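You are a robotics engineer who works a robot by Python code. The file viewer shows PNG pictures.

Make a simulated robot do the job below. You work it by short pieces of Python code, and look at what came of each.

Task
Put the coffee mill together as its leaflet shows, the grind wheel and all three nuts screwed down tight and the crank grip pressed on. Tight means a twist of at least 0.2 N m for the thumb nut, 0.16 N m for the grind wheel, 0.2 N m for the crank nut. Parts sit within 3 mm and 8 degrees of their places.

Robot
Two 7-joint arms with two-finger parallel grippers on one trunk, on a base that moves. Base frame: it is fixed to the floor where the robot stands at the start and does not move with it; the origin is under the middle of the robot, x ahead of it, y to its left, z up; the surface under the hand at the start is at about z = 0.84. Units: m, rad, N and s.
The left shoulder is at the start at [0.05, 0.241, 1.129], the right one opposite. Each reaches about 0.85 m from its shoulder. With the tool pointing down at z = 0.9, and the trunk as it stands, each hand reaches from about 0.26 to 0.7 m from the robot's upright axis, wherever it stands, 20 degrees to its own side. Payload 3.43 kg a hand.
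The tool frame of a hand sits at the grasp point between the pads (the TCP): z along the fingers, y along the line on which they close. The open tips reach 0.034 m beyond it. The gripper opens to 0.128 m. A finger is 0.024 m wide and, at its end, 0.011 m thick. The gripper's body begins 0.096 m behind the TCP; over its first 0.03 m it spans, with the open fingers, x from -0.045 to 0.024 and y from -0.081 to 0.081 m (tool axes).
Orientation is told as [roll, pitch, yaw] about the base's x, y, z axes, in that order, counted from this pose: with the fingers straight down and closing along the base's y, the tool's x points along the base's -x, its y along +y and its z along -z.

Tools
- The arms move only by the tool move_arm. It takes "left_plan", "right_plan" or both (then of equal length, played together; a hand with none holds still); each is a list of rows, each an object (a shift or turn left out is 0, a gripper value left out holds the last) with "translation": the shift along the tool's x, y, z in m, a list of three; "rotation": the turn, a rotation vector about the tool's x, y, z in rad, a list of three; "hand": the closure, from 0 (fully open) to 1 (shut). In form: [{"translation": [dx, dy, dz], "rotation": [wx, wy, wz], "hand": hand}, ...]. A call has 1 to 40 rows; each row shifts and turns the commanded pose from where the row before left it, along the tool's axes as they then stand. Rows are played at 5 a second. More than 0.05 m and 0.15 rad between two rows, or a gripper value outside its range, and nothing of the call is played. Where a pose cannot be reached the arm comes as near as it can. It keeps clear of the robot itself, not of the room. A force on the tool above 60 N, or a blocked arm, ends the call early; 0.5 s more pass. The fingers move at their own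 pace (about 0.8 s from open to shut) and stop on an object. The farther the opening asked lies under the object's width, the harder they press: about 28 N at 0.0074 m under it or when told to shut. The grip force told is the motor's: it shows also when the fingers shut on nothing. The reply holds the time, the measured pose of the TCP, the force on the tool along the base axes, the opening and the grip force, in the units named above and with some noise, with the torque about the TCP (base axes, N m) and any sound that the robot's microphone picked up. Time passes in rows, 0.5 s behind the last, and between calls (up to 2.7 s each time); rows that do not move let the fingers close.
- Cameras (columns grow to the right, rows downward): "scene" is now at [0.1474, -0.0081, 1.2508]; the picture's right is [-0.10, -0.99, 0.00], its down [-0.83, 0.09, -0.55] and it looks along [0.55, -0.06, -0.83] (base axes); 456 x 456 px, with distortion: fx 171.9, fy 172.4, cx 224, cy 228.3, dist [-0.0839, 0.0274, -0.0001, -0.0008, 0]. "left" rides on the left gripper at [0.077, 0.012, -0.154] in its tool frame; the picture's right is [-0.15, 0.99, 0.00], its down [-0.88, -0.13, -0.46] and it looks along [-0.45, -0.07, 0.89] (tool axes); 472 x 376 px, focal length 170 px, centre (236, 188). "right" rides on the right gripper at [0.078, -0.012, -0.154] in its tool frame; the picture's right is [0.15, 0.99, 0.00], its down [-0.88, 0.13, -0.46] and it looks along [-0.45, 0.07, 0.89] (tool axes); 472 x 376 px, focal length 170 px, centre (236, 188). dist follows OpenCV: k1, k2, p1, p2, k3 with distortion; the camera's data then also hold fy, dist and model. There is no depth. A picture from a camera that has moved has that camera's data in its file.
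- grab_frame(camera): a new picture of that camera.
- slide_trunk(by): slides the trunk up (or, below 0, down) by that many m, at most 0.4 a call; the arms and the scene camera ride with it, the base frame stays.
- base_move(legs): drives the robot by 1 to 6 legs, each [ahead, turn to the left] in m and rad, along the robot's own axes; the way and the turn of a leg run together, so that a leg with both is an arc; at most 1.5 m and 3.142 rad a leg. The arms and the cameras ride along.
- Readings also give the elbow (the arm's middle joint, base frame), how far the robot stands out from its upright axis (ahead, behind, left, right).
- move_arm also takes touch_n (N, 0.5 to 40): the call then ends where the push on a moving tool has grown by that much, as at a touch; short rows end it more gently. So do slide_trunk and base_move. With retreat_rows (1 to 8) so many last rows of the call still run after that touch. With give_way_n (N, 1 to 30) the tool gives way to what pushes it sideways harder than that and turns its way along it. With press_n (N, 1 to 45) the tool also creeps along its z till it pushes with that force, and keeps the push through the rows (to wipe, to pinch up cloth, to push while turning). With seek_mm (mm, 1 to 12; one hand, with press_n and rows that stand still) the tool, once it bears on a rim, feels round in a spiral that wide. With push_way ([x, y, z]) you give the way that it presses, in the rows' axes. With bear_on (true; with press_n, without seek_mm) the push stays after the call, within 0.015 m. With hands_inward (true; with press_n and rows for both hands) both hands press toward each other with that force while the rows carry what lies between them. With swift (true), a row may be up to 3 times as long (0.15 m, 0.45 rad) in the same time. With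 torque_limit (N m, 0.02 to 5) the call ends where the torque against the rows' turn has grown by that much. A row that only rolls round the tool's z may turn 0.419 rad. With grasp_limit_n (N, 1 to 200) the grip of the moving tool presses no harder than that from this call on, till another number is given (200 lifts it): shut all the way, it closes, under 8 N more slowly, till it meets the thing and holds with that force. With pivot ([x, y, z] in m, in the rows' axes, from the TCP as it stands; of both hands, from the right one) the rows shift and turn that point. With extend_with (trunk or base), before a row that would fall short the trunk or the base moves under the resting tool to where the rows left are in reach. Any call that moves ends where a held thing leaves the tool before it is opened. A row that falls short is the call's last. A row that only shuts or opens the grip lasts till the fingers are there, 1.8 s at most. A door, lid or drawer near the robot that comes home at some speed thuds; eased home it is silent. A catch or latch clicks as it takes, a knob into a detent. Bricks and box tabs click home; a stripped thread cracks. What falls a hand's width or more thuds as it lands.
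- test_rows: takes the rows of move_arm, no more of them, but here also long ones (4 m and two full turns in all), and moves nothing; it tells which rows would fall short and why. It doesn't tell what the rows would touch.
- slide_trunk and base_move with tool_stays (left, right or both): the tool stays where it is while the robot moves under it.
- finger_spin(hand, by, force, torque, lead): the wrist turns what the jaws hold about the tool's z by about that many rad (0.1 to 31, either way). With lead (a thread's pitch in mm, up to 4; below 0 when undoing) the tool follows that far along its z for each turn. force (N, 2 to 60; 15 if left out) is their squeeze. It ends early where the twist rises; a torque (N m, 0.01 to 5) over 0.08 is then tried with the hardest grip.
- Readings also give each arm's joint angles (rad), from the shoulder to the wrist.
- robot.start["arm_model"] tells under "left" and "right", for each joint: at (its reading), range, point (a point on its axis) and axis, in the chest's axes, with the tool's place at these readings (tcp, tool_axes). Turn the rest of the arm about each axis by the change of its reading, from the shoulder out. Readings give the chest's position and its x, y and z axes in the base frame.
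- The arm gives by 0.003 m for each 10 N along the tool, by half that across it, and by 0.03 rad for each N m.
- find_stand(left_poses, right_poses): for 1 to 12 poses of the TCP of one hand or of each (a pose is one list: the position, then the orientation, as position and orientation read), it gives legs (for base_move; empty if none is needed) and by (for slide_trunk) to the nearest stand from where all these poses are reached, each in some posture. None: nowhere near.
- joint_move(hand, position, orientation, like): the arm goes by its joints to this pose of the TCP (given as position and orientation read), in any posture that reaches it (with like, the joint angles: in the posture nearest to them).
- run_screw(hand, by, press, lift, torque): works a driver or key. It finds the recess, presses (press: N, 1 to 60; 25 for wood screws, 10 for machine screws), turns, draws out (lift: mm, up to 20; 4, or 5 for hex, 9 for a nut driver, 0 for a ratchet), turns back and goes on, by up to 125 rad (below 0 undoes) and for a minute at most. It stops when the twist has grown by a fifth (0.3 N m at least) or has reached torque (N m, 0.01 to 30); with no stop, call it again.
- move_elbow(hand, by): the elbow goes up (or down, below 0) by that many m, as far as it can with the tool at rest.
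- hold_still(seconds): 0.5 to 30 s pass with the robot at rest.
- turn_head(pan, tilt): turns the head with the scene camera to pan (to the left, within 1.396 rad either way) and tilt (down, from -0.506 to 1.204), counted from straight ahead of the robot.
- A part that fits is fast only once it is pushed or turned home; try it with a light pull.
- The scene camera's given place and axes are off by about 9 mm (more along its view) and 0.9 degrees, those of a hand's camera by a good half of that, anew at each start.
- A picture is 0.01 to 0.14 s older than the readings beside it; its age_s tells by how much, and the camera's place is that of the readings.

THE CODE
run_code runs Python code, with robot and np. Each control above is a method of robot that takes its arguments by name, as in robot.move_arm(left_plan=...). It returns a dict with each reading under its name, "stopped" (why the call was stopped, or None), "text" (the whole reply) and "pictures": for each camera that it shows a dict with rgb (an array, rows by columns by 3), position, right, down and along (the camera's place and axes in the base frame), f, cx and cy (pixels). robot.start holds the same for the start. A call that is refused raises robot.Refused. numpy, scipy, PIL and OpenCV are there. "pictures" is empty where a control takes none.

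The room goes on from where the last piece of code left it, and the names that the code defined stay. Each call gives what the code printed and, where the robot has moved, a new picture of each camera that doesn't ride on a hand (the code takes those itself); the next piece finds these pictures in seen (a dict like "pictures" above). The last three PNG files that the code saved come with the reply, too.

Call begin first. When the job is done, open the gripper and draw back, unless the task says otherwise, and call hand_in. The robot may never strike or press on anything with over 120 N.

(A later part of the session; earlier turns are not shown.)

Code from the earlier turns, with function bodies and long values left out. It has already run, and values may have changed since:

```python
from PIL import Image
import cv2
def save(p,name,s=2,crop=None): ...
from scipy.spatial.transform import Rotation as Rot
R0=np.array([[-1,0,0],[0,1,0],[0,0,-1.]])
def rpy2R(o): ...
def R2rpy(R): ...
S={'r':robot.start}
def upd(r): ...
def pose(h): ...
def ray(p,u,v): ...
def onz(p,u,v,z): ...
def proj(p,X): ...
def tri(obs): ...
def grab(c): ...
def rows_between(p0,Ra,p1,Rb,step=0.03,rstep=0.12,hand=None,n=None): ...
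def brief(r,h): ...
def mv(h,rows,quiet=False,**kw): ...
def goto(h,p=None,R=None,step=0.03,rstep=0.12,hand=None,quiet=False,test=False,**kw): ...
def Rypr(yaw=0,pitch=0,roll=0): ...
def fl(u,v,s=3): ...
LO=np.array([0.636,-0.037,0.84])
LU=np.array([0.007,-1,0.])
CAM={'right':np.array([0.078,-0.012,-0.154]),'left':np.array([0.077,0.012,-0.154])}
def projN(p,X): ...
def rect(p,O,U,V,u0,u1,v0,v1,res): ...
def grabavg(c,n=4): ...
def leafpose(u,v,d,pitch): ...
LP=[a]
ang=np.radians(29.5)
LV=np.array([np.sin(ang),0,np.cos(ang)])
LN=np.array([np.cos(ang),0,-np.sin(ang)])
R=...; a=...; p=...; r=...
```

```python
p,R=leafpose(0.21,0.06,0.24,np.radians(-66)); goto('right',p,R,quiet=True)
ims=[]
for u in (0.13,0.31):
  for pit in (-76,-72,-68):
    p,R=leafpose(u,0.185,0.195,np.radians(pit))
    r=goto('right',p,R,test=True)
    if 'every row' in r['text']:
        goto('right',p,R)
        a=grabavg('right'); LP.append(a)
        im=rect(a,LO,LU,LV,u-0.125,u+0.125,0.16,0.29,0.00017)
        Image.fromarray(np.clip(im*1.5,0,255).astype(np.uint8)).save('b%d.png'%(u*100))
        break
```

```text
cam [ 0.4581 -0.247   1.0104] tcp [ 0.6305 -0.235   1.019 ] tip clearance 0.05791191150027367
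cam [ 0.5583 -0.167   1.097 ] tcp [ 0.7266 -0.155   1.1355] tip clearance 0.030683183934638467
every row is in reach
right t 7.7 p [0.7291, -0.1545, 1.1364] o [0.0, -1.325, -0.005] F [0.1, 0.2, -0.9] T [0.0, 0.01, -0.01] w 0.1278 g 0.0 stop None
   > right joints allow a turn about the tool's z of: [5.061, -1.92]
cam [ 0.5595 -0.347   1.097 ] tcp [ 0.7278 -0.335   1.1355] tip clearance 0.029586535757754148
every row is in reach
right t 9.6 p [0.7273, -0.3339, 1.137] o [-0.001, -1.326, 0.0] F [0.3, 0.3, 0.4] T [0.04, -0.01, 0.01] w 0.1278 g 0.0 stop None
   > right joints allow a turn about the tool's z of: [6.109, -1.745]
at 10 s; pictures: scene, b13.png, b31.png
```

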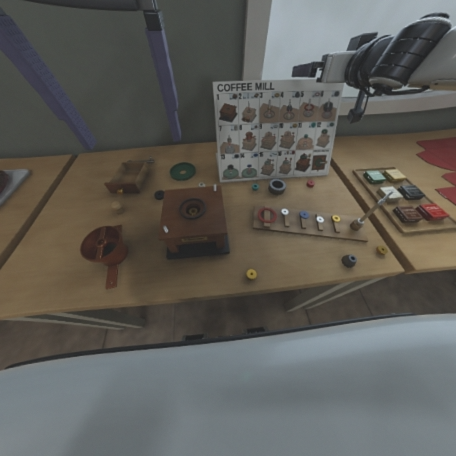

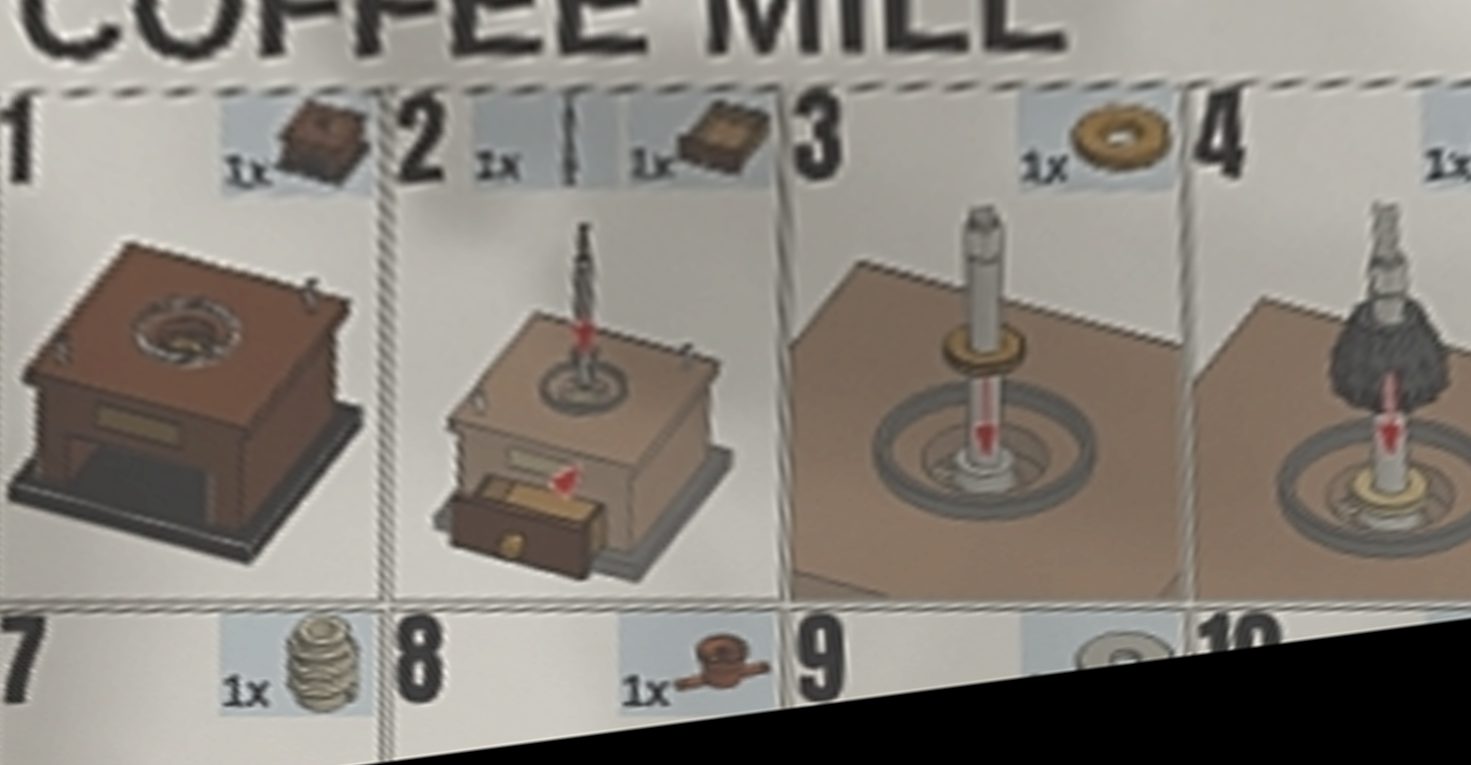

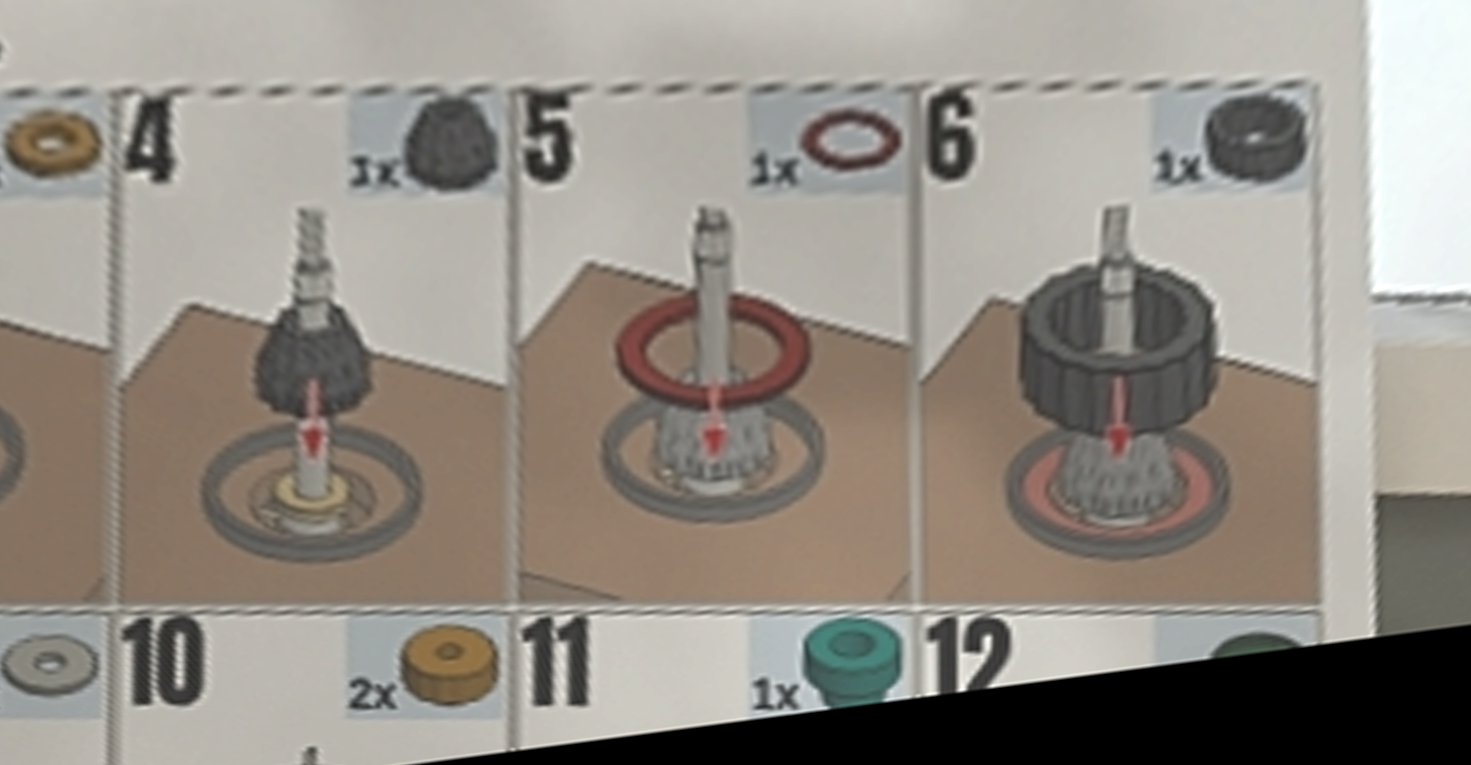

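```python
V={'left':[],'right':[]}
def snap(h,n=3):
    r=upd(robot.hold_still(seconds=0.5))
    p=grabavg(h,n); p['tcp'],p['R']=pose(h); p['w']=r[h+'_width']; p['h']=h
    V[h].append(p); return p
def show(p,name='a.png',s=3,crop=None,gain=1.3,flip=True):
    a=np.clip(p['rgb'].astype(float)*gain,0,255).astype(np.uint8)
    if crop is not None: a=a[crop[1]:crop[3],crop[0]:crop[2]]
    if flip: a=a[::-1,::-1]
    im=Image.fromarray(a); im.resize((int(im.width*s),int(im.height*s)),Image.BICUBIC).save(name)
goto('right',[0.55,-0.30,1.13],Rypr(0,-0.8),quiet=True)
goto('right',[0.45,-0.28,1.08],Rypr(0,0),quiet=True)
goto('right',[0.47,-0.26,0.96],Rypr(0,0))
a=snap('right'); show(a)
for i in range(5):
    r=robot.hold_still(seconds=0.5); print(r['right_position'],r['right_orientation'],r['right_contact_force'],r['pictures'].keys())
    q=grab('right'); print(q['position'],q['along'])
```

```text
right t 15.0 p [0.4696, -0.2602, 0.9583] o [-0.001, -0.004, -0.001] F [-0.2, 0.6, 0.8] T [0.01, 0.01, -0.01] w 0.1278 g 0.0 stop None
   > right joints allow a turn about the tool's z of: [5.411, -0.698]
[0.4687, -0.2604, 0.96] [-0.001, -0.004, -0.003] [0.2, 0.8, 0.6] dict_keys([])
[ 0.3903 -0.2691  1.113 ] [ 0.4551  0.0649 -0.8881]
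[0.4687, -0.2604, 0.9599] [-0.001, -0.004, -0.003] [-0.3, -0.4, 0.1] dict_keys([])
[ 0.3903 -0.2691  1.1129] [ 0.455   0.0649 -0.8882]
[0.4687, -0.2604, 0.9599] [-0.001, -0.004, -0.003] [-0.5, 0.2, 0.5] dict_keys([])
[ 0.3903 -0.2691  1.1129] [ 0.4549  0.0649 -0.8882]
[0.4687, -0.2604, 0.9599] [-0.001, -0.004, -0.003] [0.6, 0.3, -0.8] dict_keys([])
[ 0.3903 -0.2691  1.1129] [ 0.4549  0.0649 -0.8882]
[0.4687, -0.2604, 0.9599] [-0.001, -0.004, -0.003] [0.4, 0.9, 0.2] dict_keys([])
[ 0.3903 -0.2691  1.1129] [ 0.455   0.0649 -0.8882]
at 18 s; pictures: scene, a.png
```

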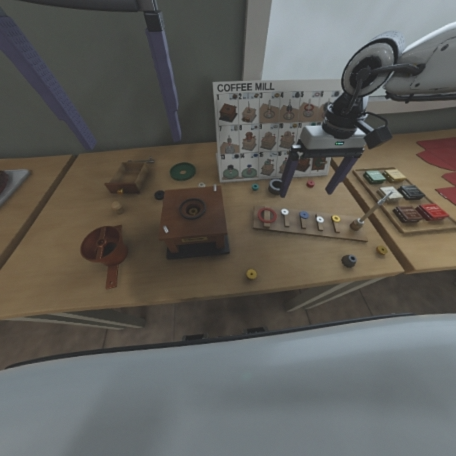

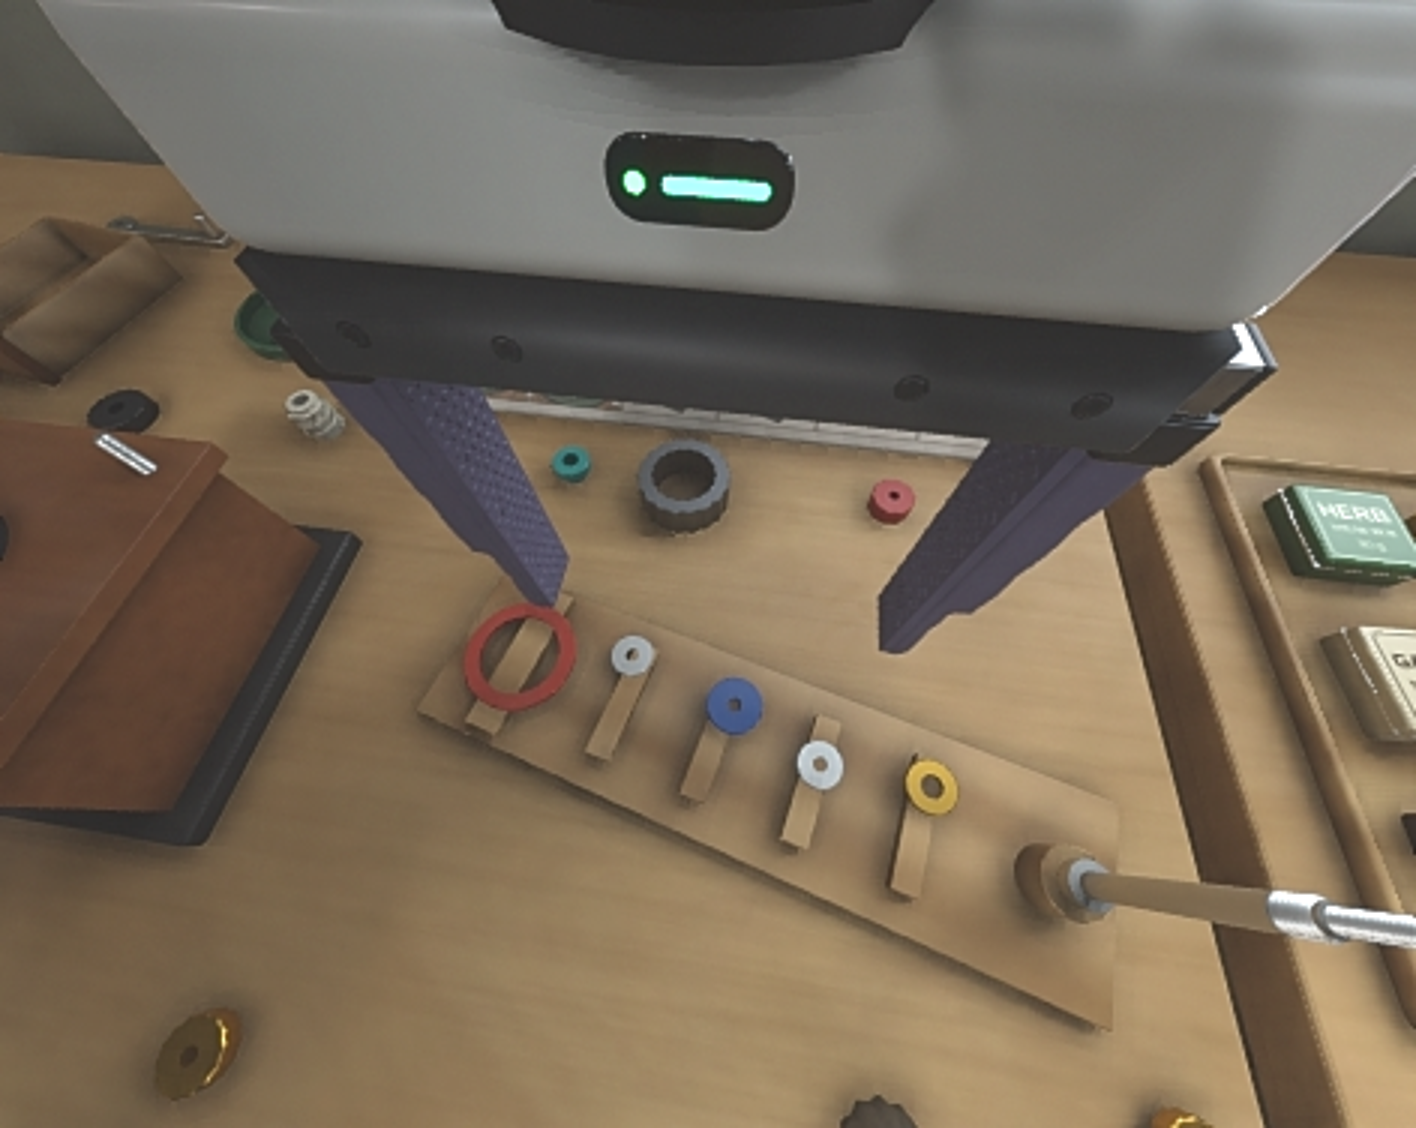

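```python
def Rz(a): return Rot.from_euler('z',a).as_matrix()
def Rt(yaw,tx=0,ty=0):
    # yaw about base z, then tilt about tool's own x / y
    return Rz(yaw)@R0@Rot.from_rotvec([tx,ty,0]).as_matrix()
def safe(h,p,R,**kw):
    p0,Ra=pose(h)
    rows=rows_between(p0,Ra,np.array(p,float),R)
    t=robot.test_rows(**{h+'_plan':rows[:40]})['text']
    if 'every row' not in t:
        print('SKIP',p,t); return None
    return goto(h,p,R,**kw)
plan=[([0.50,-0.24,0.93],Rt(0.5)),([0.42,-0.22,0.94],Rt(0.0)),([0.52,-0.28,0.97],Rt(0,0,-0.4)),([0.45,-0.26,1.02],Rt(-0.3,0.3,0)),
      ([0.44,-0.26,0.94],Rt(-0.8)),([0.44,-0.28,0.94],Rt(-1.57)),([0.44,-0.22,1.0],Rt(-1.57,0,0.3)),([0.44,-0.3,1.03],Rt(-1.57,0,-0.4)),([0.43,-0.26,0.95],Rt(-2.4)),([0.42,-0.24,0.95],Rt(-3.1)),([0.42,-0.24,1.05],Rt(-3.1,0,0.35))]
for p,R in plan:
    if safe('right',p,R,quiet=True) is not None:
        snap('right'); print(len(V['right'])-1,S['r']['right_position'],S['r']['right_joint angles'],S['r']['right_elbow'])
def sheet(ps,name,cols=4,s=0.8):
    ims=[np.clip(p['rgb'][::-1,::-1]*1.3,0,255).astype(np.uint8) for p in ps]
    while len(ims)%cols: ims.append(np.zeros_like(ims[0]))
    im=np.vstack([np.hstack(ims[i:i+cols]) for i in range(0,len(ims),cols)])
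    im=Image.fromarray(im); im.resize((int(im.width*s),int(im.height*s)),Image.LANCZOS).save(name)
sheet(V['right'],'a.png',4,1)
```

```text
1 [0.5006, -0.2389, 0.9313] [1.955, 0.738, -2.002, 1.616, -1.299, 1.398, -2.847] [0.2744, -0.4359, 1.2103]
2 [0.4211, -0.2202, 0.9393] [2.077, 0.843, -2.04, 1.951, -1.281, 1.379, -2.14] [0.2484, -0.4603, 1.2299]
3 [0.5163, -0.2781, 0.9712] [2.115, 0.991, -2.051, 1.93, -1.627, 1.204, -2.215] [0.2137, -0.4929, 1.2154]
4 [0.452, -0.2626, 1.021] [2.197, 0.639, -2.07, 1.665, -1.204, 1.721, -1.972] [0.2642, -0.411, 1.2754]
5 [0.4386, -0.259, 0.9395] [2.105, 0.892, -2.105, 1.88, -1.29, 1.384, -1.471] [0.2313, -0.4741, 1.228]
6 [0.4421, -0.2803, 0.9411] [2.133, 0.941, -2.138, 1.866, -1.288, 1.386, -0.761] [0.2211, -0.4814, 1.2237]
7 [0.4387, -0.2193, 1.0004] [2.129, 0.977, -1.977, 1.826, -1.042, 1.353, -0.808] [0.2146, -0.4897, 1.2209]
8 [0.4388, -0.3002, 1.0298] [2.299, 0.714, -2.142, 1.81, -1.312, 1.726, -0.674] [0.2392, -0.4302, 1.286]
9 [0.4318, -0.2614, 0.9482] [2.192, 0.894, -2.176, 1.904, -1.241, 1.365, 0.117] [0.2263, -0.4743, 1.2401]
10 [0.4197, -0.2394, 0.9494] [2.196, 0.859, -2.161, 1.953, -1.234, 1.351, 0.897] [0.233, -0.4653, 1.2428]
11 [0.4197, -0.2409, 1.0515] [2.457, 1.005, -2.066, 2.164, -1.349, 1.381, 1.026] [0.1722, -0.4924, 1.2637]
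at 40 s; pictures: scene, a.png
```

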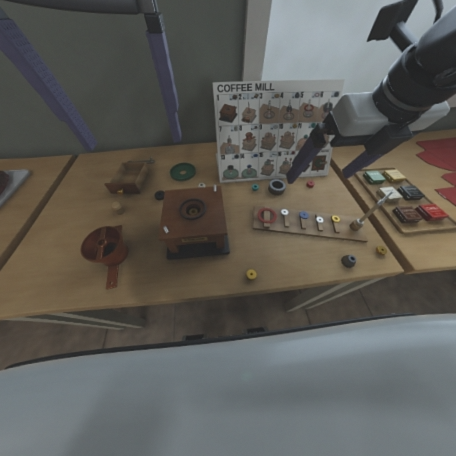

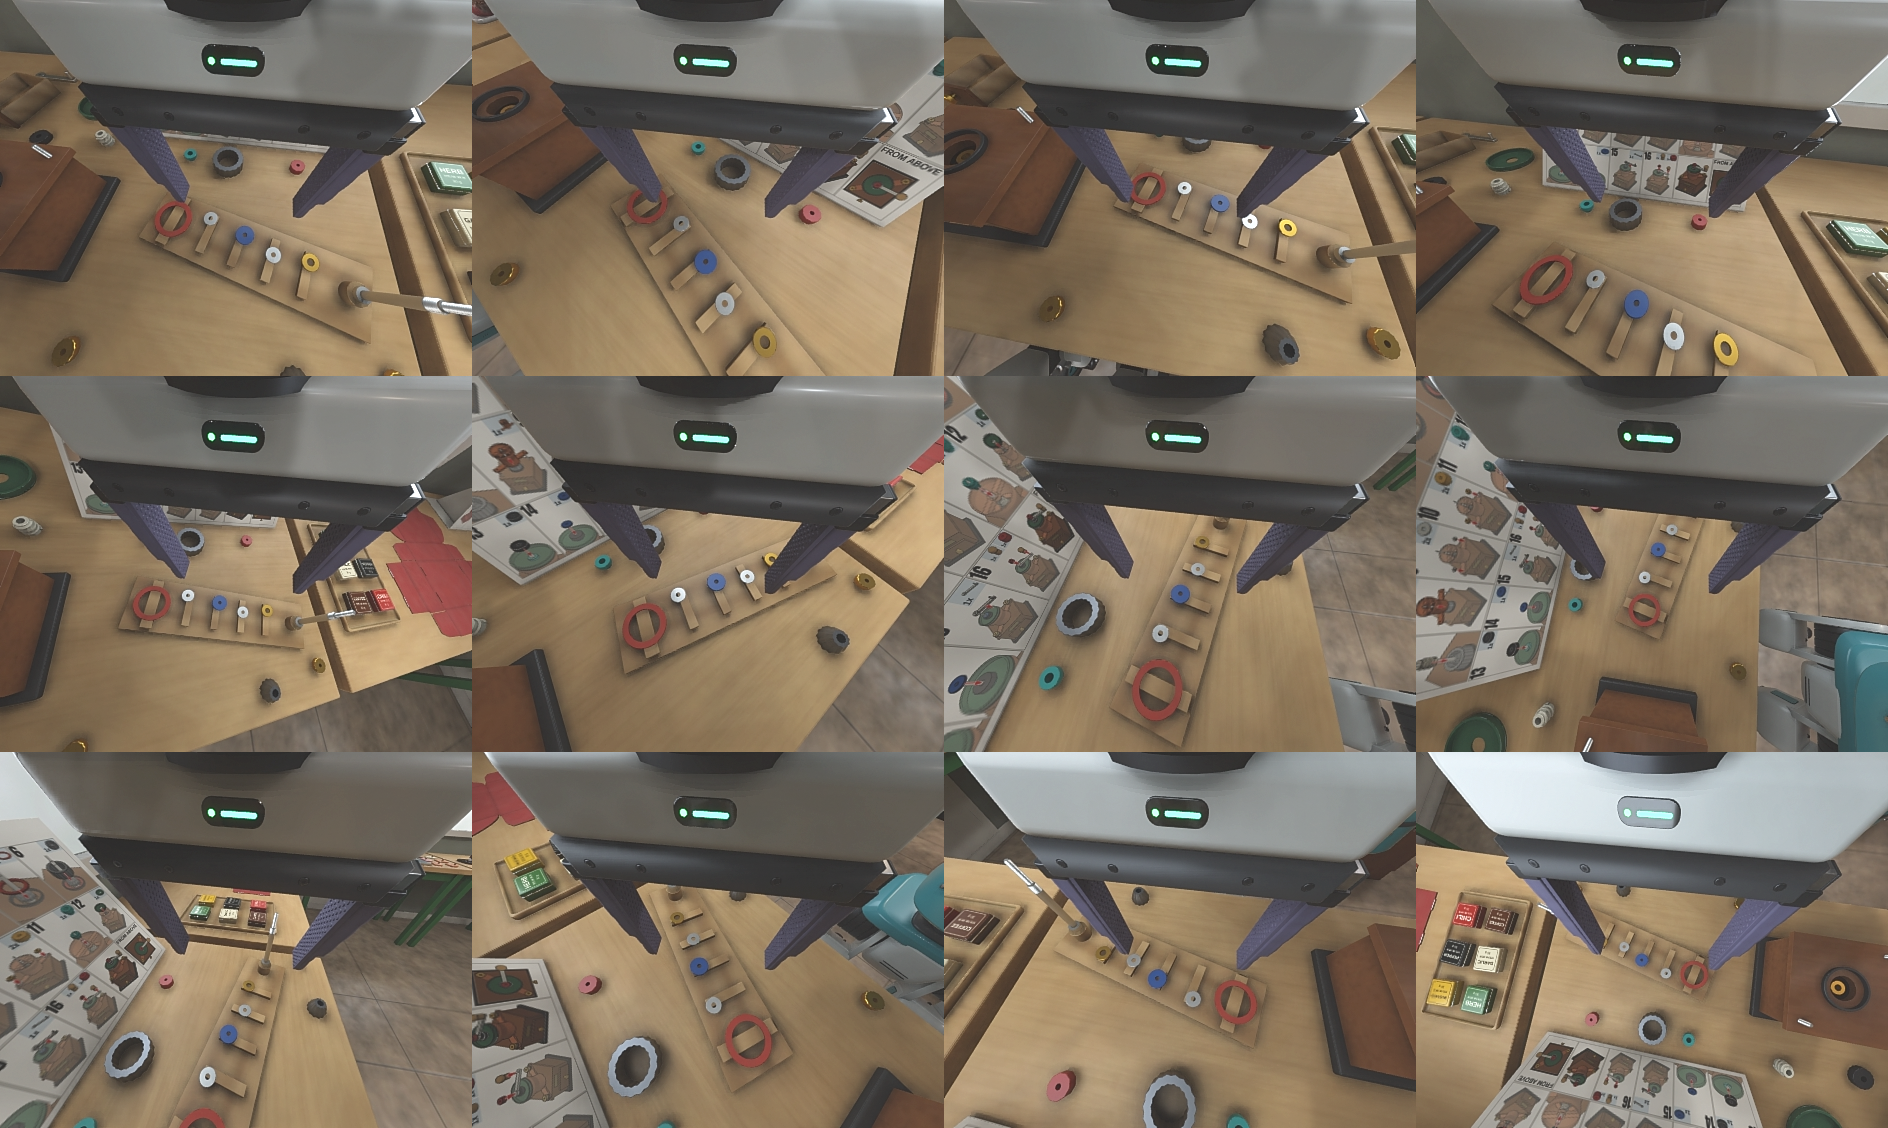

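```python
from scipy.optimize import least_squares, minimize
from scipy.ndimage import map_coordinates, gaussian_filter
CAL={'left':np.zeros(7),'right':np.zeros(7)}
def cor(p,c=None):
    """camera with calibrated mount (offset and turn in the camera's own axes)"""
    if c is None: c=CAL[p['h']]
    M=np.array([p['right'],p['down'],p['along']],float).T
    U,_,Vt=np.linalg.svd(M); M=U@Vt
    q=dict(p); q['position']=np.array(p['position'])+M@c[:3]
    M2=M@Rot.from_rotvec(c[3:6]).as_matrix()
    q['right'],q['down'],q['along']=M2.T; q['f']=p['f']*(1+c[6]); return q
EX,EY,EZ=np.eye(3)
def samp(p,X):
    mx,my=projN(p,X)
    if '_c' not in p: p['_c']=p['rgb'].astype(np.float32)
    sh=mx.shape
    return cv2.remap(p['_c'],mx.astype(np.float32).reshape(-1,sh[-1]),my.astype(np.float32).reshape(-1,sh[-1]),cv2.INTER_CUBIC,borderMode=cv2.BORDER_REPLICATE).reshape(sh+(3,))
TH=np.linspace(0,2*np.pi,72,endpoint=False)
def circ(c,r,U=EX,W=EY,th=TH): return np.asarray(c)+r*(np.cos(th)[:,None]*U+np.sin(th)[:,None]*W)
def ringscore(p,c,radii,d=0.0008):
    s=0
    for r in radii:
        X=np.stack([circ(c,r-d),circ(c,r+d)]); I=samp(p,X)
        s+=np.sqrt(np.linalg.norm(I[0]-I[1],axis=1)+1).mean()*np.sqrt(r)
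    return s
def findring(p,c,radii,rng=0.008,st=0.001):
    g=np.arange(-rng,rng+1e-9,st); best=max(((ringscore(p,c+np.array([x,y,0]),radii),x,y) for x in g for y in g))
    o=minimize(lambda x:-ringscore(p,c+np.array([x[0]/1000,x[1]/1000,0]),radii),np.array(best[1:])*1000,method='Nelder-Mead',options=dict(xatol=0.02,fatol=1e-5,initial_simplex=np.array(best[1:])*1000+np.array([[0,0],[.4,0],[0,.4]])))
    return c+np.array([o.x[0]/1000,o.x[1]/1000,0]),-o.fun
def top(p,c,half=0.025,res=0.0002):
    # rectified view from above: up = +x, left = +y
    return rect(p,np.asarray(c,float),-EY,EX,-half,half,-half,half,res)
a=V['right'][0]
F={}
for n,(u,v) in dict(red=(520,656),w1=(632,655),blue=(735,705),w2=(820,764),brass=(931,787)).items():
    F[n]=onz(a,*fl(u,v),0.856)
for n,(u,v) in dict(teal=(571,461),rnut=(892,496)).items():
    F[n]=onz(a,*fl(u,v),0.852)
F['burr']=onz(a,*fl(684,476),0.86)
print(F)
im=np.vstack([np.hstack([top(V['right'][i],F[n],0.03,0.0003)[:200,:200] for n in F]) for i in (0,1,3,6,9,10)])
Image.fromarray(im).save('a.png')
```

```text
{'red': array([ 0.4537, -0.1627,  0.856 ]), 'w1': array([ 0.4626, -0.22  ,  0.856 ]), 'blue': array([ 0.445 , -0.2759,  0.856 ]), 'w2': array([ 0.4236, -0.3188,  0.856 ]), 'brass': array([ 0.421, -0.37 ,  0.856]), 'teal': array([ 0.5838, -0.1535,  0.852 ]), 'rnut': array([ 0.5861, -0.3572,  0.852 ]), 'burr': array([ 0.5767, -0.2286,  0.86  ])}
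at 40 s; pictures: a.png
```

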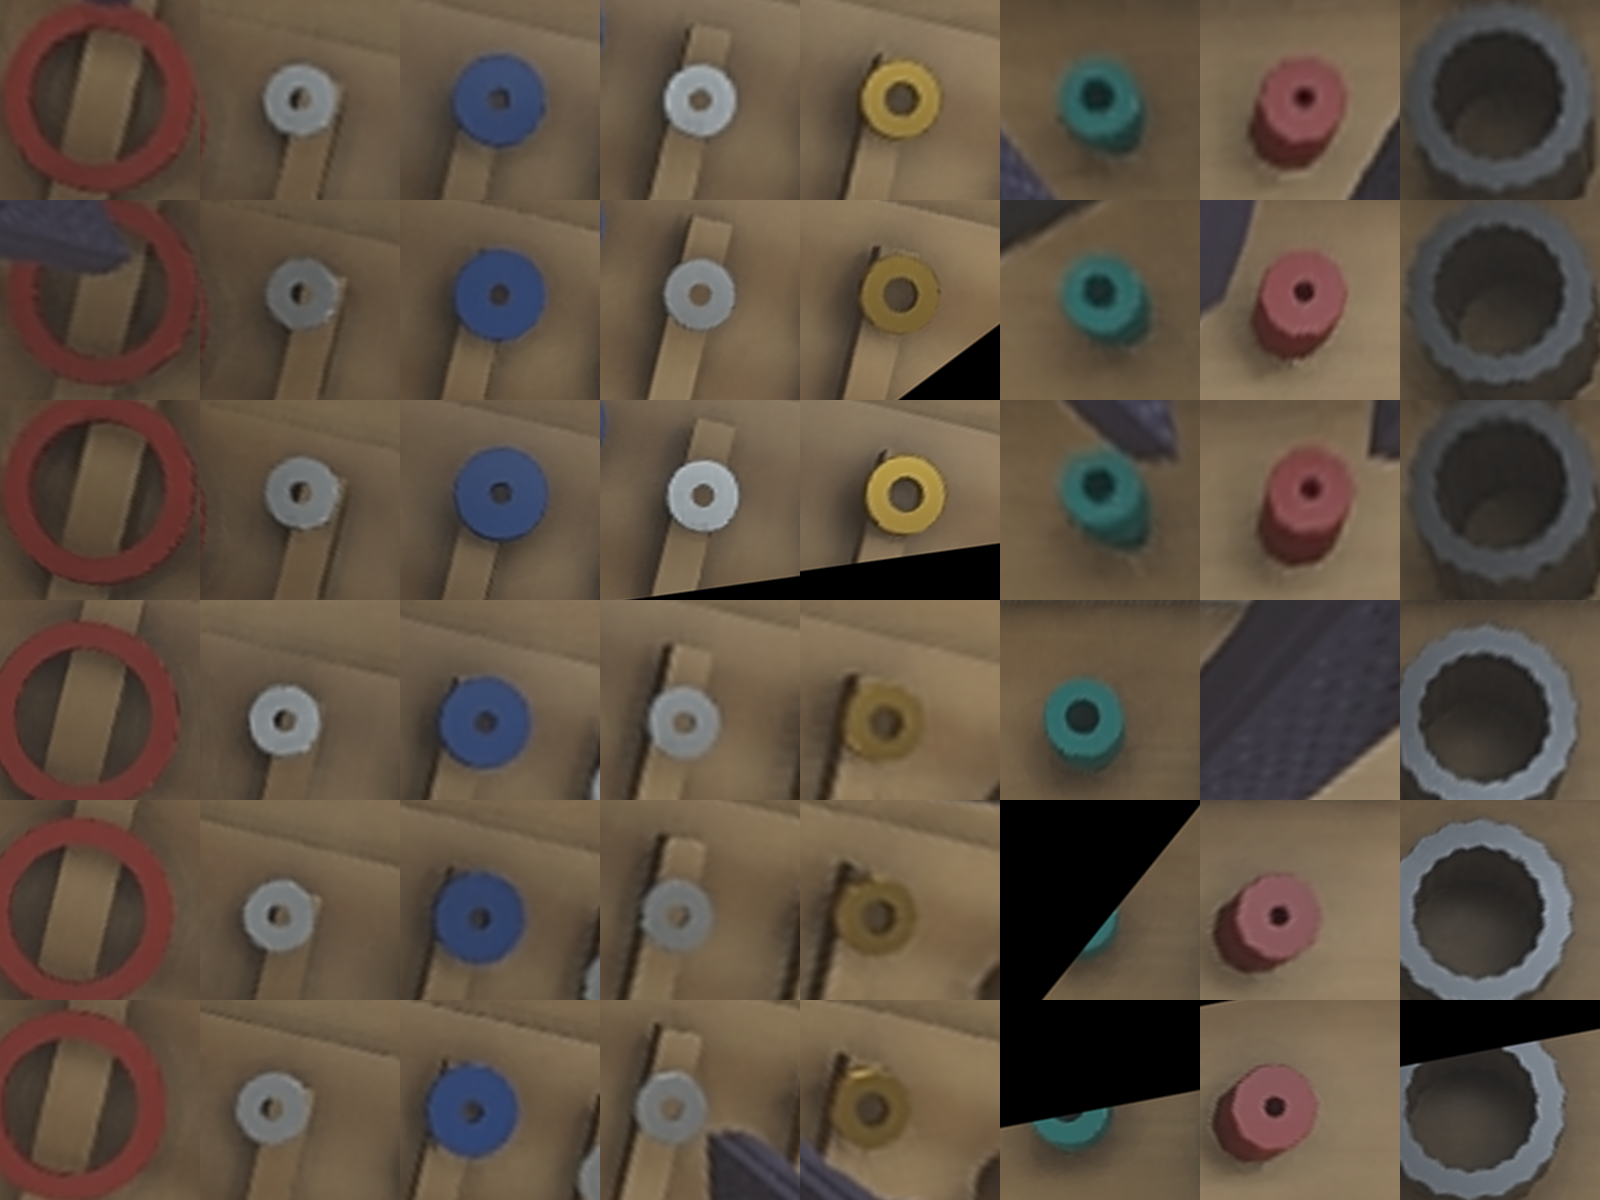

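```python
def mkmask():
    m=np.zeros((376,472),np.uint8)
    for poly in ([(330,380),(480,380),(570,556),(552,606),(535,600),(490,552),(475,550)],[(990,440),(1150,465),(972,610),(945,615),(900,652),(880,650),(879,597)],
        [(40,0),(237,262),(272,335),(315,378),(1165,465),(1220,425),(1277,370),(1250,320),(1416,170),(1416,0)]):
        cv2.fillPoly(m,[np.array([fl(*q) for q in poly]).round().astype(np.int32)],1)
    return m
MASK={'right':cv2.dilate(mkmask(),np.ones((3,3),np.uint8))}
MASK['left']=cv2.dilate(mkmask()[:,::-1].copy(),np.ones((13,13),np.uint8))
def visible(p,c,r):
    X=circ(c,r+0.002)
    if ((X-p['position'])@p['along']).min()<0.03: return False
    mx,my=projN(p,X)
    if mx.min()<2 or my.min()<2 or mx.max()>469 or my.max()>373: return False
    return MASK[p['h']][my.round().astype(int),mx.round().astype(int)].max()==0
RAD=dict(red=[0.0285,0.021],w1=[0.0108,0.0033],blue=[0.0135,0.0033],w2=[0.0108,0.0033],brass=[0.012,0.0052],teal=[0.012,0.0052],rnut=[0.0128,0.003],burr=[0.0272,0.0195])
def collect(h,names,idx=None,rng=0.008):
    obs=[]
    for i,p in enumerate(V[h]):
        if idx is not None and i not in idx: continue
        q=cor(p)
        for n in names:
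            if not visible(q,F[n],RAD[n][0]): continue
            c,sc=findring(q,F[n],RAD[n],rng=rng)
            if visible(q,c,RAD[n][0]): obs.append((h,i,n,proj(q,c)))
    return obs
def bundle(obs,usef=False,hands=('right',),show_=True):
    names=sorted({o[2] for o in obs})
    def un(x):
        cal={h:np.r_[x[7*k:7*k+6],x[7*k+6] if usef else 0] for k,h in enumerate(hands)}
        return cal,{n:x[7*len(hands)+3*k:7*len(hands)+3*k+3] for k,n in enumerate(names)}
    def res(x):
        cal,pts=un(x); cams={}
        out=[]
        for h,i,n,uv in obs:
            if (h,i) not in cams: cams[h,i]=cor(V[h][i],cal.get(h,CAL[h]))
            out.append(proj(cams[h,i],pts[n])-uv)
        return np.r_[np.concatenate(out),x[:7*len(hands)]*5]
    x0=np.r_[np.concatenate([CAL[h] for h in hands]),np.concatenate([F[n] for n in names])]
    o=least_squares(res,x0,loss='soft_l1',f_scale=0.2,x_scale=0.001)
    cal,pts=un(o.x); e=res(o.x)[:2*len(obs)].reshape(-1,2)
    sd=np.sqrt(np.diag(np.linalg.pinv(o.jac.T@o.jac)))*0.15
    if show_:
        print('n',len(obs),'rms',np.sqrt((e**2).mean()),'med',np.median(np.linalg.norm(e,axis=1)))
        for k,h in enumerate(hands): print(h,cal[h],'sd',sd[7*k:7*k+7])
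        for n in names: print(n,pts[n])
        print([(o_[0][0],o_[1],o_[2],np.round(ee,1).tolist()) for o_,ee in zip(obs,e) if np.linalg.norm(ee)>0.5])
    return cal,pts,e
obs=collect('right',list(RAD))
cal,pts,e=bundle(obs); CAL.update(cal); F.update(pts)
obsR=collect('right',list(RAD),rng=0.002)
cal,pts,e=bundle(obsR,usef=True)
cal,pts,e=bundle(obsR); CAL.update(cal); F.update(pts)
for i in range(12):
    print(i,np.mean([ee for o_,ee in zip(obsR,e) if o_[1]==i],0))
```

```text
n 71 rms 0.4392006120448087 med 0.5567018500332419
right [ 0.0038  0.0021 -0.0049 -0.001   0.001   0.0086  0.    ] sd [0.0003 0.0004 0.0003 0.0013 0.001  0.0008 0.03  ]
blue [ 0.443  -0.2715  0.8643]
brass [ 0.4188 -0.3652  0.863 ]
burr [ 0.5771 -0.225   0.8649]
red [ 0.4539 -0.1587  0.8639]
rnut [ 0.5844 -0.3552  0.8576]
teal [ 0.5837 -0.1493  0.8583]
w1 [ 0.4615 -0.2159  0.8617]
w2 [ 0.4217 -0.3144  0.8611]
[('r', 0, 'w1', [-0.1, -0.6]), ('r', 0, 'blue', [-0.1, -0.7]), ('r', 0, 'w2', [-0.3, -0.6]), ('r', 0, 'brass', [-0.4, -0.7]), ('r', 1, 'w1', [0.8, 0.2]), ('r', 1, 'blue', [0.7, 0.1]), ('r', 2, 'brass', [0.6, -0.0]), ('r', 3, 'red', [0.0, -0.6]), ('r', 3, 'w1', [-0.1, -0.6]), ('r', 3, 'burr', [-0.0, -0.6]), ('r', 4, 'red', [0.7, 0.5]), ('r', 4, 'w1', [0.8, 0.3]), ('r', 4, 'blue', [1.0, 0.3]), ('r', 4, 'w2', [1.1, 0.4]), ('r', 4, 'brass', [1.0, 0.5]), ('r', 4, 'rnut', [0.6, 0.4]), ('r', 5, 'red', [-0.1, 0.7]), ('r', 5, 'w1', [-0.2, 0.6]), ('r', 5, 'blue', [-0.4, 0.5]), ('r', 6, 'red', [-0.3, 1.4]), ('r', 6, 'w1', [-0.0, 1.1]), ('r', 6, 'blue', [0.2, 1.0]), ('r', 6, 'w2', [0.4, 0.8]), ('r', 6, 'brass', [0.5, 1.0]), ('r', 6, 'teal', [-0.5, 0.7]), ('r', 6, 'burr', [0.1, 0.7]), ('r', 7, 'red', [0.6, -0.1]), ('r', 7, 'blue', [0.7, -0.1]), ('r', 7, 'w2', [0.6, -0.2]), ('r', 7, 'teal', [0.5, -0.3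]), ('r', 8, 'w1', [-0.1, 0.7]), ('r', 8, 'brass', [0.3, 0.4]), ('r', 8, 'rnut', [-0.1, 0.7]), ('r', 9, 'red', [-0.5, -0.2]), ('r', 9, 'burr', [-0.2, -0.7]), ('r', 11, 'blue', [-0.2, -0.5]), ('r', 11, 'w2', [-0.2, -0.6]), ('r', 11, 'burr', [-0.2, -0.5])]
n 71 rms 0.43109818411208334 med 0.5345384022904756
right [ 0.0039  0.0021 -0.0047 -0.0009  0.0009  0.0082 -0.0005] sd [0.0003 0.0004 0.0005 0.0013 0.001  0.0009 0.0025]
blue [ 0.443  -0.2715  0.8643]
brass [ 0.4189 -0.3652  0.863 ]
burr [ 0.5768 -0.225   0.8653]
red [ 0.4537 -0.1586  0.8634]
rnut [ 0.5843 -0.3552  0.8577]
teal [ 0.5838 -0.1492  0.8582]
w1 [ 0.4615 -0.2159  0.8617]
w2 [ 0.4217 -0.3143  0.8612]
[('r', 0, 'w1', [-0.2, -0.5]), ('r', 0, 'blue', [-0.2, -0.7]), ('r', 0, 'w2', [-0.3, -0.6]), ('r', 0, 'brass', [-0.4, -0.8]), ('r', 0, 'rnut', [-0.5, -0.2]), ('r', 1, 'w1', [0.8, 0.2]), ('r', 1, 'blue', [0.6, 0.0]), ('r', 2, 'brass', [0.5, -0.0]), ('r', 3, 'red', [-0.1, -0.8]), ('r', 3, 'w1', [-0.1, -0.6]), ('r', 3, 'blue', [0.0, -0.5]), ('r', 3, 'burr', [-0.0, -0.6]), ('r', 4, 'red', [0.8, 0.2]), ('r', 4, 'w1', [0.8, 0.3]), ('r', 4, 'blue', [1.0, 0.4]), ('r', 4, 'w2', [1.0, 0.5]), ('r', 4, 'brass', [1.0, 0.5]), ('r', 4, 'rnut', [0.5, 0.4]), ('r', 5, 'red', [0.0, 0.6]), ('r', 5, 'w1', [-0.2, 0.6]), ('r', 5, 'blue', [-0.4, 0.5]), ('r', 6, 'red', [-0.3, 1.2]), ('r', 6, 'w1', [0.0, 1.1]), ('r', 6, 'blue', [0.2, 1.1]), ('r', 6, 'w2', [0.4, 0.8]), ('r', 6, 'brass', [0.5, 1.0]), ('r', 6, 'teal', [-0.4, 0.6]), ('r', 6, 'burr', [0.1, 0.8]), ('r', 7, 'w1', [0.5, -0.1]), ('r', 7, 'blue', [0.6, -0.1]), ('r', 7, 'w2', [0.5, -0.3]), ('r', 7, 'teal', [0.5, -0.4]), ('r', 8, 'w1', [-0.2, 0.7]), ('r', 8, 'blue', [0.1, 0.5]), ('r', 8, 'brass', [0.3, 0.4]), ('r', 8, 'rnut', [-0.1, 0.7]), ('r', 9, 'red', [-0.6, -0.0]), ('r', 9, 'w1',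 [-0.5, -0.1]), ('r', 9, 'burr', [-0.3, -0.7]), ('r', 11, 'w2', [-0.3, -0.6]), ('r', 11, 'burr', [-0.2, -0.5])]
n 71 rms 0.4314829439458701 med 0.5275501632921015
right [ 0.0039  0.002  -0.0048 -0.001   0.0009  0.0082  0.    ] sd [0.0003 0.0004 0.0003 0.0013 0.001  0.0008 0.03  ]
blue [ 0.443  -0.2715  0.8643]
brass [ 0.4189 -0.3652  0.863 ]
burr [ 0.5768 -0.225   0.8653]
red [ 0.4537 -0.1586  0.8635]
rnut [ 0.5843 -0.3551  0.8577]
teal [ 0.5837 -0.1492  0.8582]
w1 [ 0.4615 -0.2159  0.8617]
w2 [ 0.4217 -0.3143  0.8612]
[('r', 0, 'w1', [-0.2, -0.5]), ('r', 0, 'blue', [-0.2, -0.7]), ('r', 0, 'w2', [-0.3, -0.6]), ('r', 0, 'brass', [-0.4, -0.8]), ('r', 0, 'rnut', [-0.5, -0.2]), ('r', 1, 'w1', [0.8, 0.2]), ('r', 1, 'blue', [0.6, 0.0]), ('r', 2, 'brass', [0.5, -0.0]), ('r', 3, 'red', [-0.1, -0.8]), ('r', 3, 'w1', [-0.1, -0.6]), ('r', 3, 'blue', [0.0, -0.5]), ('r', 3, 'burr', [-0.0, -0.6]), ('r', 4, 'red', [0.8, 0.2]), ('r', 4, 'w1', [0.8, 0.3]), ('r', 4, 'blue', [1.0, 0.3]), ('r', 4, 'w2', [1.0, 0.4]), ('r', 4, 'brass', [1.0, 0.5]), ('r', 4, 'rnut', [0.5, 0.4]), ('r', 5, 'red', [0.0, 0.6]), ('r', 5, 'w1', [-0.2, 0.6]), ('r', 5, 'blue', [-0.4, 0.5]), ('r', 6, 'red', [-0.3, 1.2]), ('r', 6, 'w1', [0.0, 1.1]), ('r', 6, 'blue', [0.2, 1.1]), ('r', 6, 'w2', [0.4, 0.8]), ('r', 6, 'brass', [0.5, 1.0]), ('r', 6, 'teal', [-0.4, 0.6]), ('r', 6, 'burr', [0.1, 0.8]), ('r', 7, 'w1', [0.5, -0.1]), ('r', 7, 'blue', [0.6, -0.1]), ('r', 7, 'w2', [0.5, -0.3]), ('r', 7, 'teal', [0.5, -0.4]), ('r', 8, 'w1', [-0.2, 0.7]), ('r', 8, 'blue', [0.1, 0.5]), ('r', 8, 'brass', [0.3, 0.4]), ('r', 8, 'rnut', [-0.1, 0.7]), ('r', 9, 'red', [-0.6, -0.0]), ('r', 9, 'w1', [-0.5, -0.1]), ('r', 9, 'burr', [-0.3, -0.7]), ('r', 11, 'w2', [-0.3, -0.6]), ('r', 11, 'burr', [-0.2, -0.5])]
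0 [-0.2374 -0.5111]
1 [0.3948 0.0812]
2 [ 0.1737 -0.047 ]
3 [ 0.0023 -0.4268]
4 [0.852 0.355]
5 [-0.1336  0.4564]
6 [0.0718 0.9379]
7 [ 0.5093 -0.2129]
8 [0.0305 0.469 ]
9 [-0.3038 -0.0886]
10 [-0.1054 -0.0532]
11 [-0.1715 -0.3609]
at 40 s; pictures: none, as the robot has not moved
```

```python
goto('right',[0.45,-0.24,1.0],Rt(-1.5),quiet=True)
goto('right',[0.46,-0.25,0.95],Rt(-0.2),quiet=True)
c0=np.array([0.46,-0.25,0.94]); Rc=Rt(-0.2)
def featerr(p,names=('w1','blue','w2','brass','red')):
    q=cor(p); d=[findring(q,F[n],RAD[n],rng=0.002)[0]-F[n] for n in names if visible(q,F[n],RAD[n][0])]
    return np.mean(d,0)[:2]*1000,np.std(d,0)[:2]*1000
for d in ([0.02,0,0],[-0.02,0,0],[0,0.02,0],[0,-0.02,0],[0,0,0.02],[0,0,-0.02],[0.002,0,0],[-0.002,0,0],[0,0,0.02]):
    goto('right',c0+d,Rc,quiet=True); p=snap('right',2); e0=featerr(p)[0]
    goto('right',c0,Rc,quiet=True); p=snap('right',2)
    print(d,'off view',e0,'| meas-cmd',(p['tcp']-c0)*1000,Rot.from_matrix(p['R']@Rc.T).as_rotvec()*1000,'feat',*featerr(p))
```

```text
[0.02, 0, 0] off view [ 1.0688 -2.4283] | meas-cmd [ 0.1 -0.4 -0.2] [-6.0789  0.218  -2.003 ] feat [-0.8098 -0.4011] [0.1533 0.1193]
[-0.02, 0, 0] off view [-1.8902 -0.0456] | meas-cmd [-0.8 -0.4  0.3] [ 2.9468 -5.6847  7.01  ] feat [ 0.8267 -0.6175] [0.1655 0.0923]
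[0, 0.02, 0] off view [-0.1224 -0.4733] | meas-cmd [-0.6  0.   0.5] [ 2.1433 -4.5173 -0.994 ] feat [ 0.989 -0.515] [0.0522 0.1041]
[0, -0.02, 0] off view [ 2.4086 -0.1875] | meas-cmd [-1.2  0.8  0.6] [-3.8981  5.8995 -2.9875] feat [-0.365   0.5806] [0.1089 0.1169]
[0, 0, 0.02] off view [ 0.9273 -0.3715] | meas-cmd [ 0.4 -0.3  0.4] [-3.3317  3.7282  4.006 ] feat [2.1433 0.3667] [0.0776 0.1098]
[0, 0, -0.02] off view [0.4247 0.0677] | meas-cmd [-0.2 -0.1 -1.2] [ 3.7186 -6.8682  3.015 ] feat [ 0.0898 -1.2603] [0.1932 0.1869]
[0.002, 0, 0] off view [ 0.4149 -1.0656] | meas-cmd [ 1.3 -2.5 -1.1] [5.8878 3.9158 2.9875] feat [ 1.0517 -0.3627] [0.0717 0.1595]
[-0.002, 0, 0] off view [-0.1504 -0.7043] | meas-cmd [0.  1.5 1.7] [-3.5284  2.7478  4.004 ] feat [ 0.7815 -0.2125] [0.077  0.0769]
[0, 0, 0.02] off view [ 1.514  -0.7266] | meas-cmd [ 1.   0.6 -0.8] [-4.5089  2.9445  4.005 ] feat [ 0.1107 -0.4281] [0.0823 0.0907]
at 65 s; pictures: scene
```

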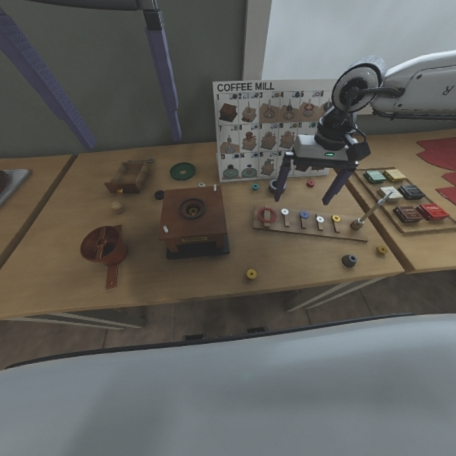

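```python
ref=cor(V['right'][-1])
def pixerr(p,ref,names=('w1','blue','w2','brass','red')):
    q=dict(ref); q['rgb']=p['rgb']; q.pop('_c',None)
    d=[findring(q,F[n],RAD[n],rng=0.003)[0]-F[n] for n in names if visible(q,F[n],RAD[n][0])]
    return np.mean(d,0)[:2]*1000
def row(t=(0,0,0),r=(0,0,0),hand=None):
    d={'translation':[float(x) for x in t],'rotation':[float(x) for x in r]}
    if hand is not None: d['hand']=float(hand)
    return d
print('ref',pixerr(V['right'][-1],ref))
for d in ([0,0,0],[0,0,0],[0.02,0,0],[-0.02,0,0],[0,0.02,0],[0,-0.02,0],[0,0,0.02],[0,0,-0.02],[0.002,0,0],[-0.002,0,0],[0,0,-0.02],[0,0,-0.02]):
    d=np.array(d,float)
    mv('right',[row(d)],quiet=True); mv('right',[row(-d)],quiet=True); p=snap('right',2)
    print(d,'| meas-cmd',(p['tcp']-c0)*1000,Rot.from_matrix(p['R']@Rc.T).as_rotvec()*1000,'fixedcam',pixerr(p,ref),'feat',featerr(p)[0])
```

```text
ref [ 0.1107 -0.4281]
[0. 0. 0.] | meas-cmd [-0.6 -0.1 -0.4] [-3.3317  3.7282  4.006 ] fixedcam [ 0.0124 -0.3709] feat [ 0.1582 -0.4669]
[0. 0. 0.] | meas-cmd [-0.6 -0.1 -0.4] [-3.3317  3.7282  4.006 ] fixedcam [ 0.0282 -0.4097] feat [ 0.1523 -0.5287]
[0.02 0.   0.  ] | meas-cmd [1.  0.5 0.5] [-3.5284  2.7478  4.004 ] fixedcam [-1.1976 -0.0562] feat [ 0.4137 -0.6139]
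[-0.02  0.    0.  ] | meas-cmd [ 3.4 -0.4  0.4] [-1.3708  3.3348  4.003 ] fixedcam [-3.1099  0.4483] feat [ 0.2706 -0.5141]
[0.   0.02 0.  ] | meas-cmd [0.8 0.3 2. ] [-1.3708  3.3348  4.003 ] fixedcam [-1.2293 -0.6123] feat [ 1.0495 -0.9029]
[ 0.   -0.02  0.  ] | meas-cmd [ 2.2 -0.1  2.1] [-1.7642  1.3739  4.001 ] fixedcam [-3.0642  0.5388] feat [0.7167 0.6621]
[0.   0.   0.02] | meas-cmd [1.2 1.  1. ] [-1.3708  3.3348  4.003 ] fixedcam [-1.3503  0.091 ] feat [ 0.5938 -0.2108]
[ 0.    0.   -0.02] | meas-cmd [ 1.2  0.5 -1. ] [-1.3708  3.3348  4.003 ] fixedcam [-2.0199 -0.3864] feat [ 0.558 -0.046]
[0.002 0.    0.   ] | meas-cmd [0.9 0.6 0.1] [-3.3317  3.7282  4.006 ] fixedcam [-0.9586 -0.565 ] feat [-0.1856  0.2671]
[-0.002  0.     0.   ] | meas-cmd [ 1.2 -0.1  0.6] [-3.7251  1.7673  4.002 ] fixedcam [-1.7893  0.2222] feat [ 1.1892 -1.2387]
[ 0.    0.   -0.02] | meas-cmd [-0.2  1.1 -0.9] [-3.3317  3.7282  4.006 ] fixedcam [ 0.4027 -0.8982] feat [ 1.3277 -0.2824]
[ 0.    0.   -0.02] | meas-cmd [ 1.   1.5 -0.5] [-3.7251  1.7673  4.002 ] fixedcam [-1.0242 -0.7744] feat [ 0.6047 -0.7769]
at 84 s; pictures: scene
```

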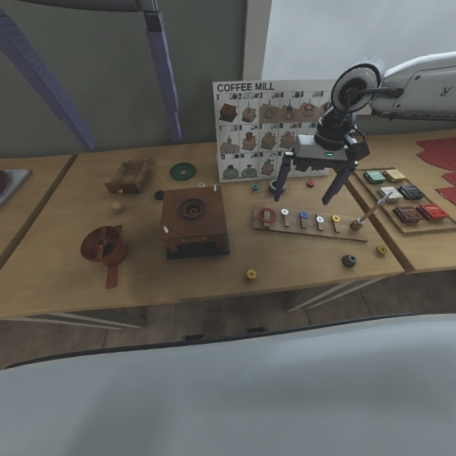

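```python
def snap(h,n=3,wait=True):
    r=upd(robot.hold_still(seconds=0.5)) if wait else S['r']
    p=grabavg(h,n); p['tcp'],p['R']=pose(h); p['w']=r[h+'_width']; p['h']=h; p['q']=r[h+'_joint angles']; p['chest']=r['chest position']; p['chax']=r['chest axes']
    V[h].append(p); return p
goto('right',[0.42,-0.27,1.08],Rt(0),quiet=True)
ps=[]
for p,R in [([0.46,0.06,1.0],Rt(0)),([0.44,0.26,1.0],Rt(0)),([0.62,0.27,0.96],Rt(0)),([0.68,0.10,0.95],Rt(0,0,-0.2)),([0.72,0.25,0.96],Rt(0,0,-0.5))]:
    if safe('left',p,R,quiet=True) is not None:
        ps.append(snap('left')); print(len(V['left'])-1,S['r']['left_position'],S['r']['left_joint angles'],S['r']['left_elbow'])
show(ps[0],'a.png');show(ps[1],'b.png');show(ps[2],'c.png')
```

```text
0 [0.4587, 0.0621, 0.9982] [1.873, 0.368, -1.639, 1.578, -1.29, 1.609, -1.937] [0.3313, 0.3308, 1.2184]
1 [0.4396, 0.2591, 1.0024] [1.923, 0.935, -1.67, 1.82, -1.323, 1.698, -2.251] [0.2351, 0.4791, 1.1937]
2 [0.6212, 0.2707, 0.9591] [1.738, 0.454, -1.7, 0.824, -1.424, 1.63, -2.777] [0.3306, 0.3607, 1.1748]
3 [0.6782, 0.1003, 0.9486] [1.686, -0.003, -1.686, 0.478, -1.499, 1.45, -2.655] [0.3565, 0.2218, 1.1624]
4 [0.7215, 0.2486, 0.9615] [1.71, 0.483, -1.737, 0.965, -1.662, 1.117, -2.611] [0.3301, 0.3694, 1.1697]
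at 97 s; pictures: scene, a.png, b.png, c.png
```

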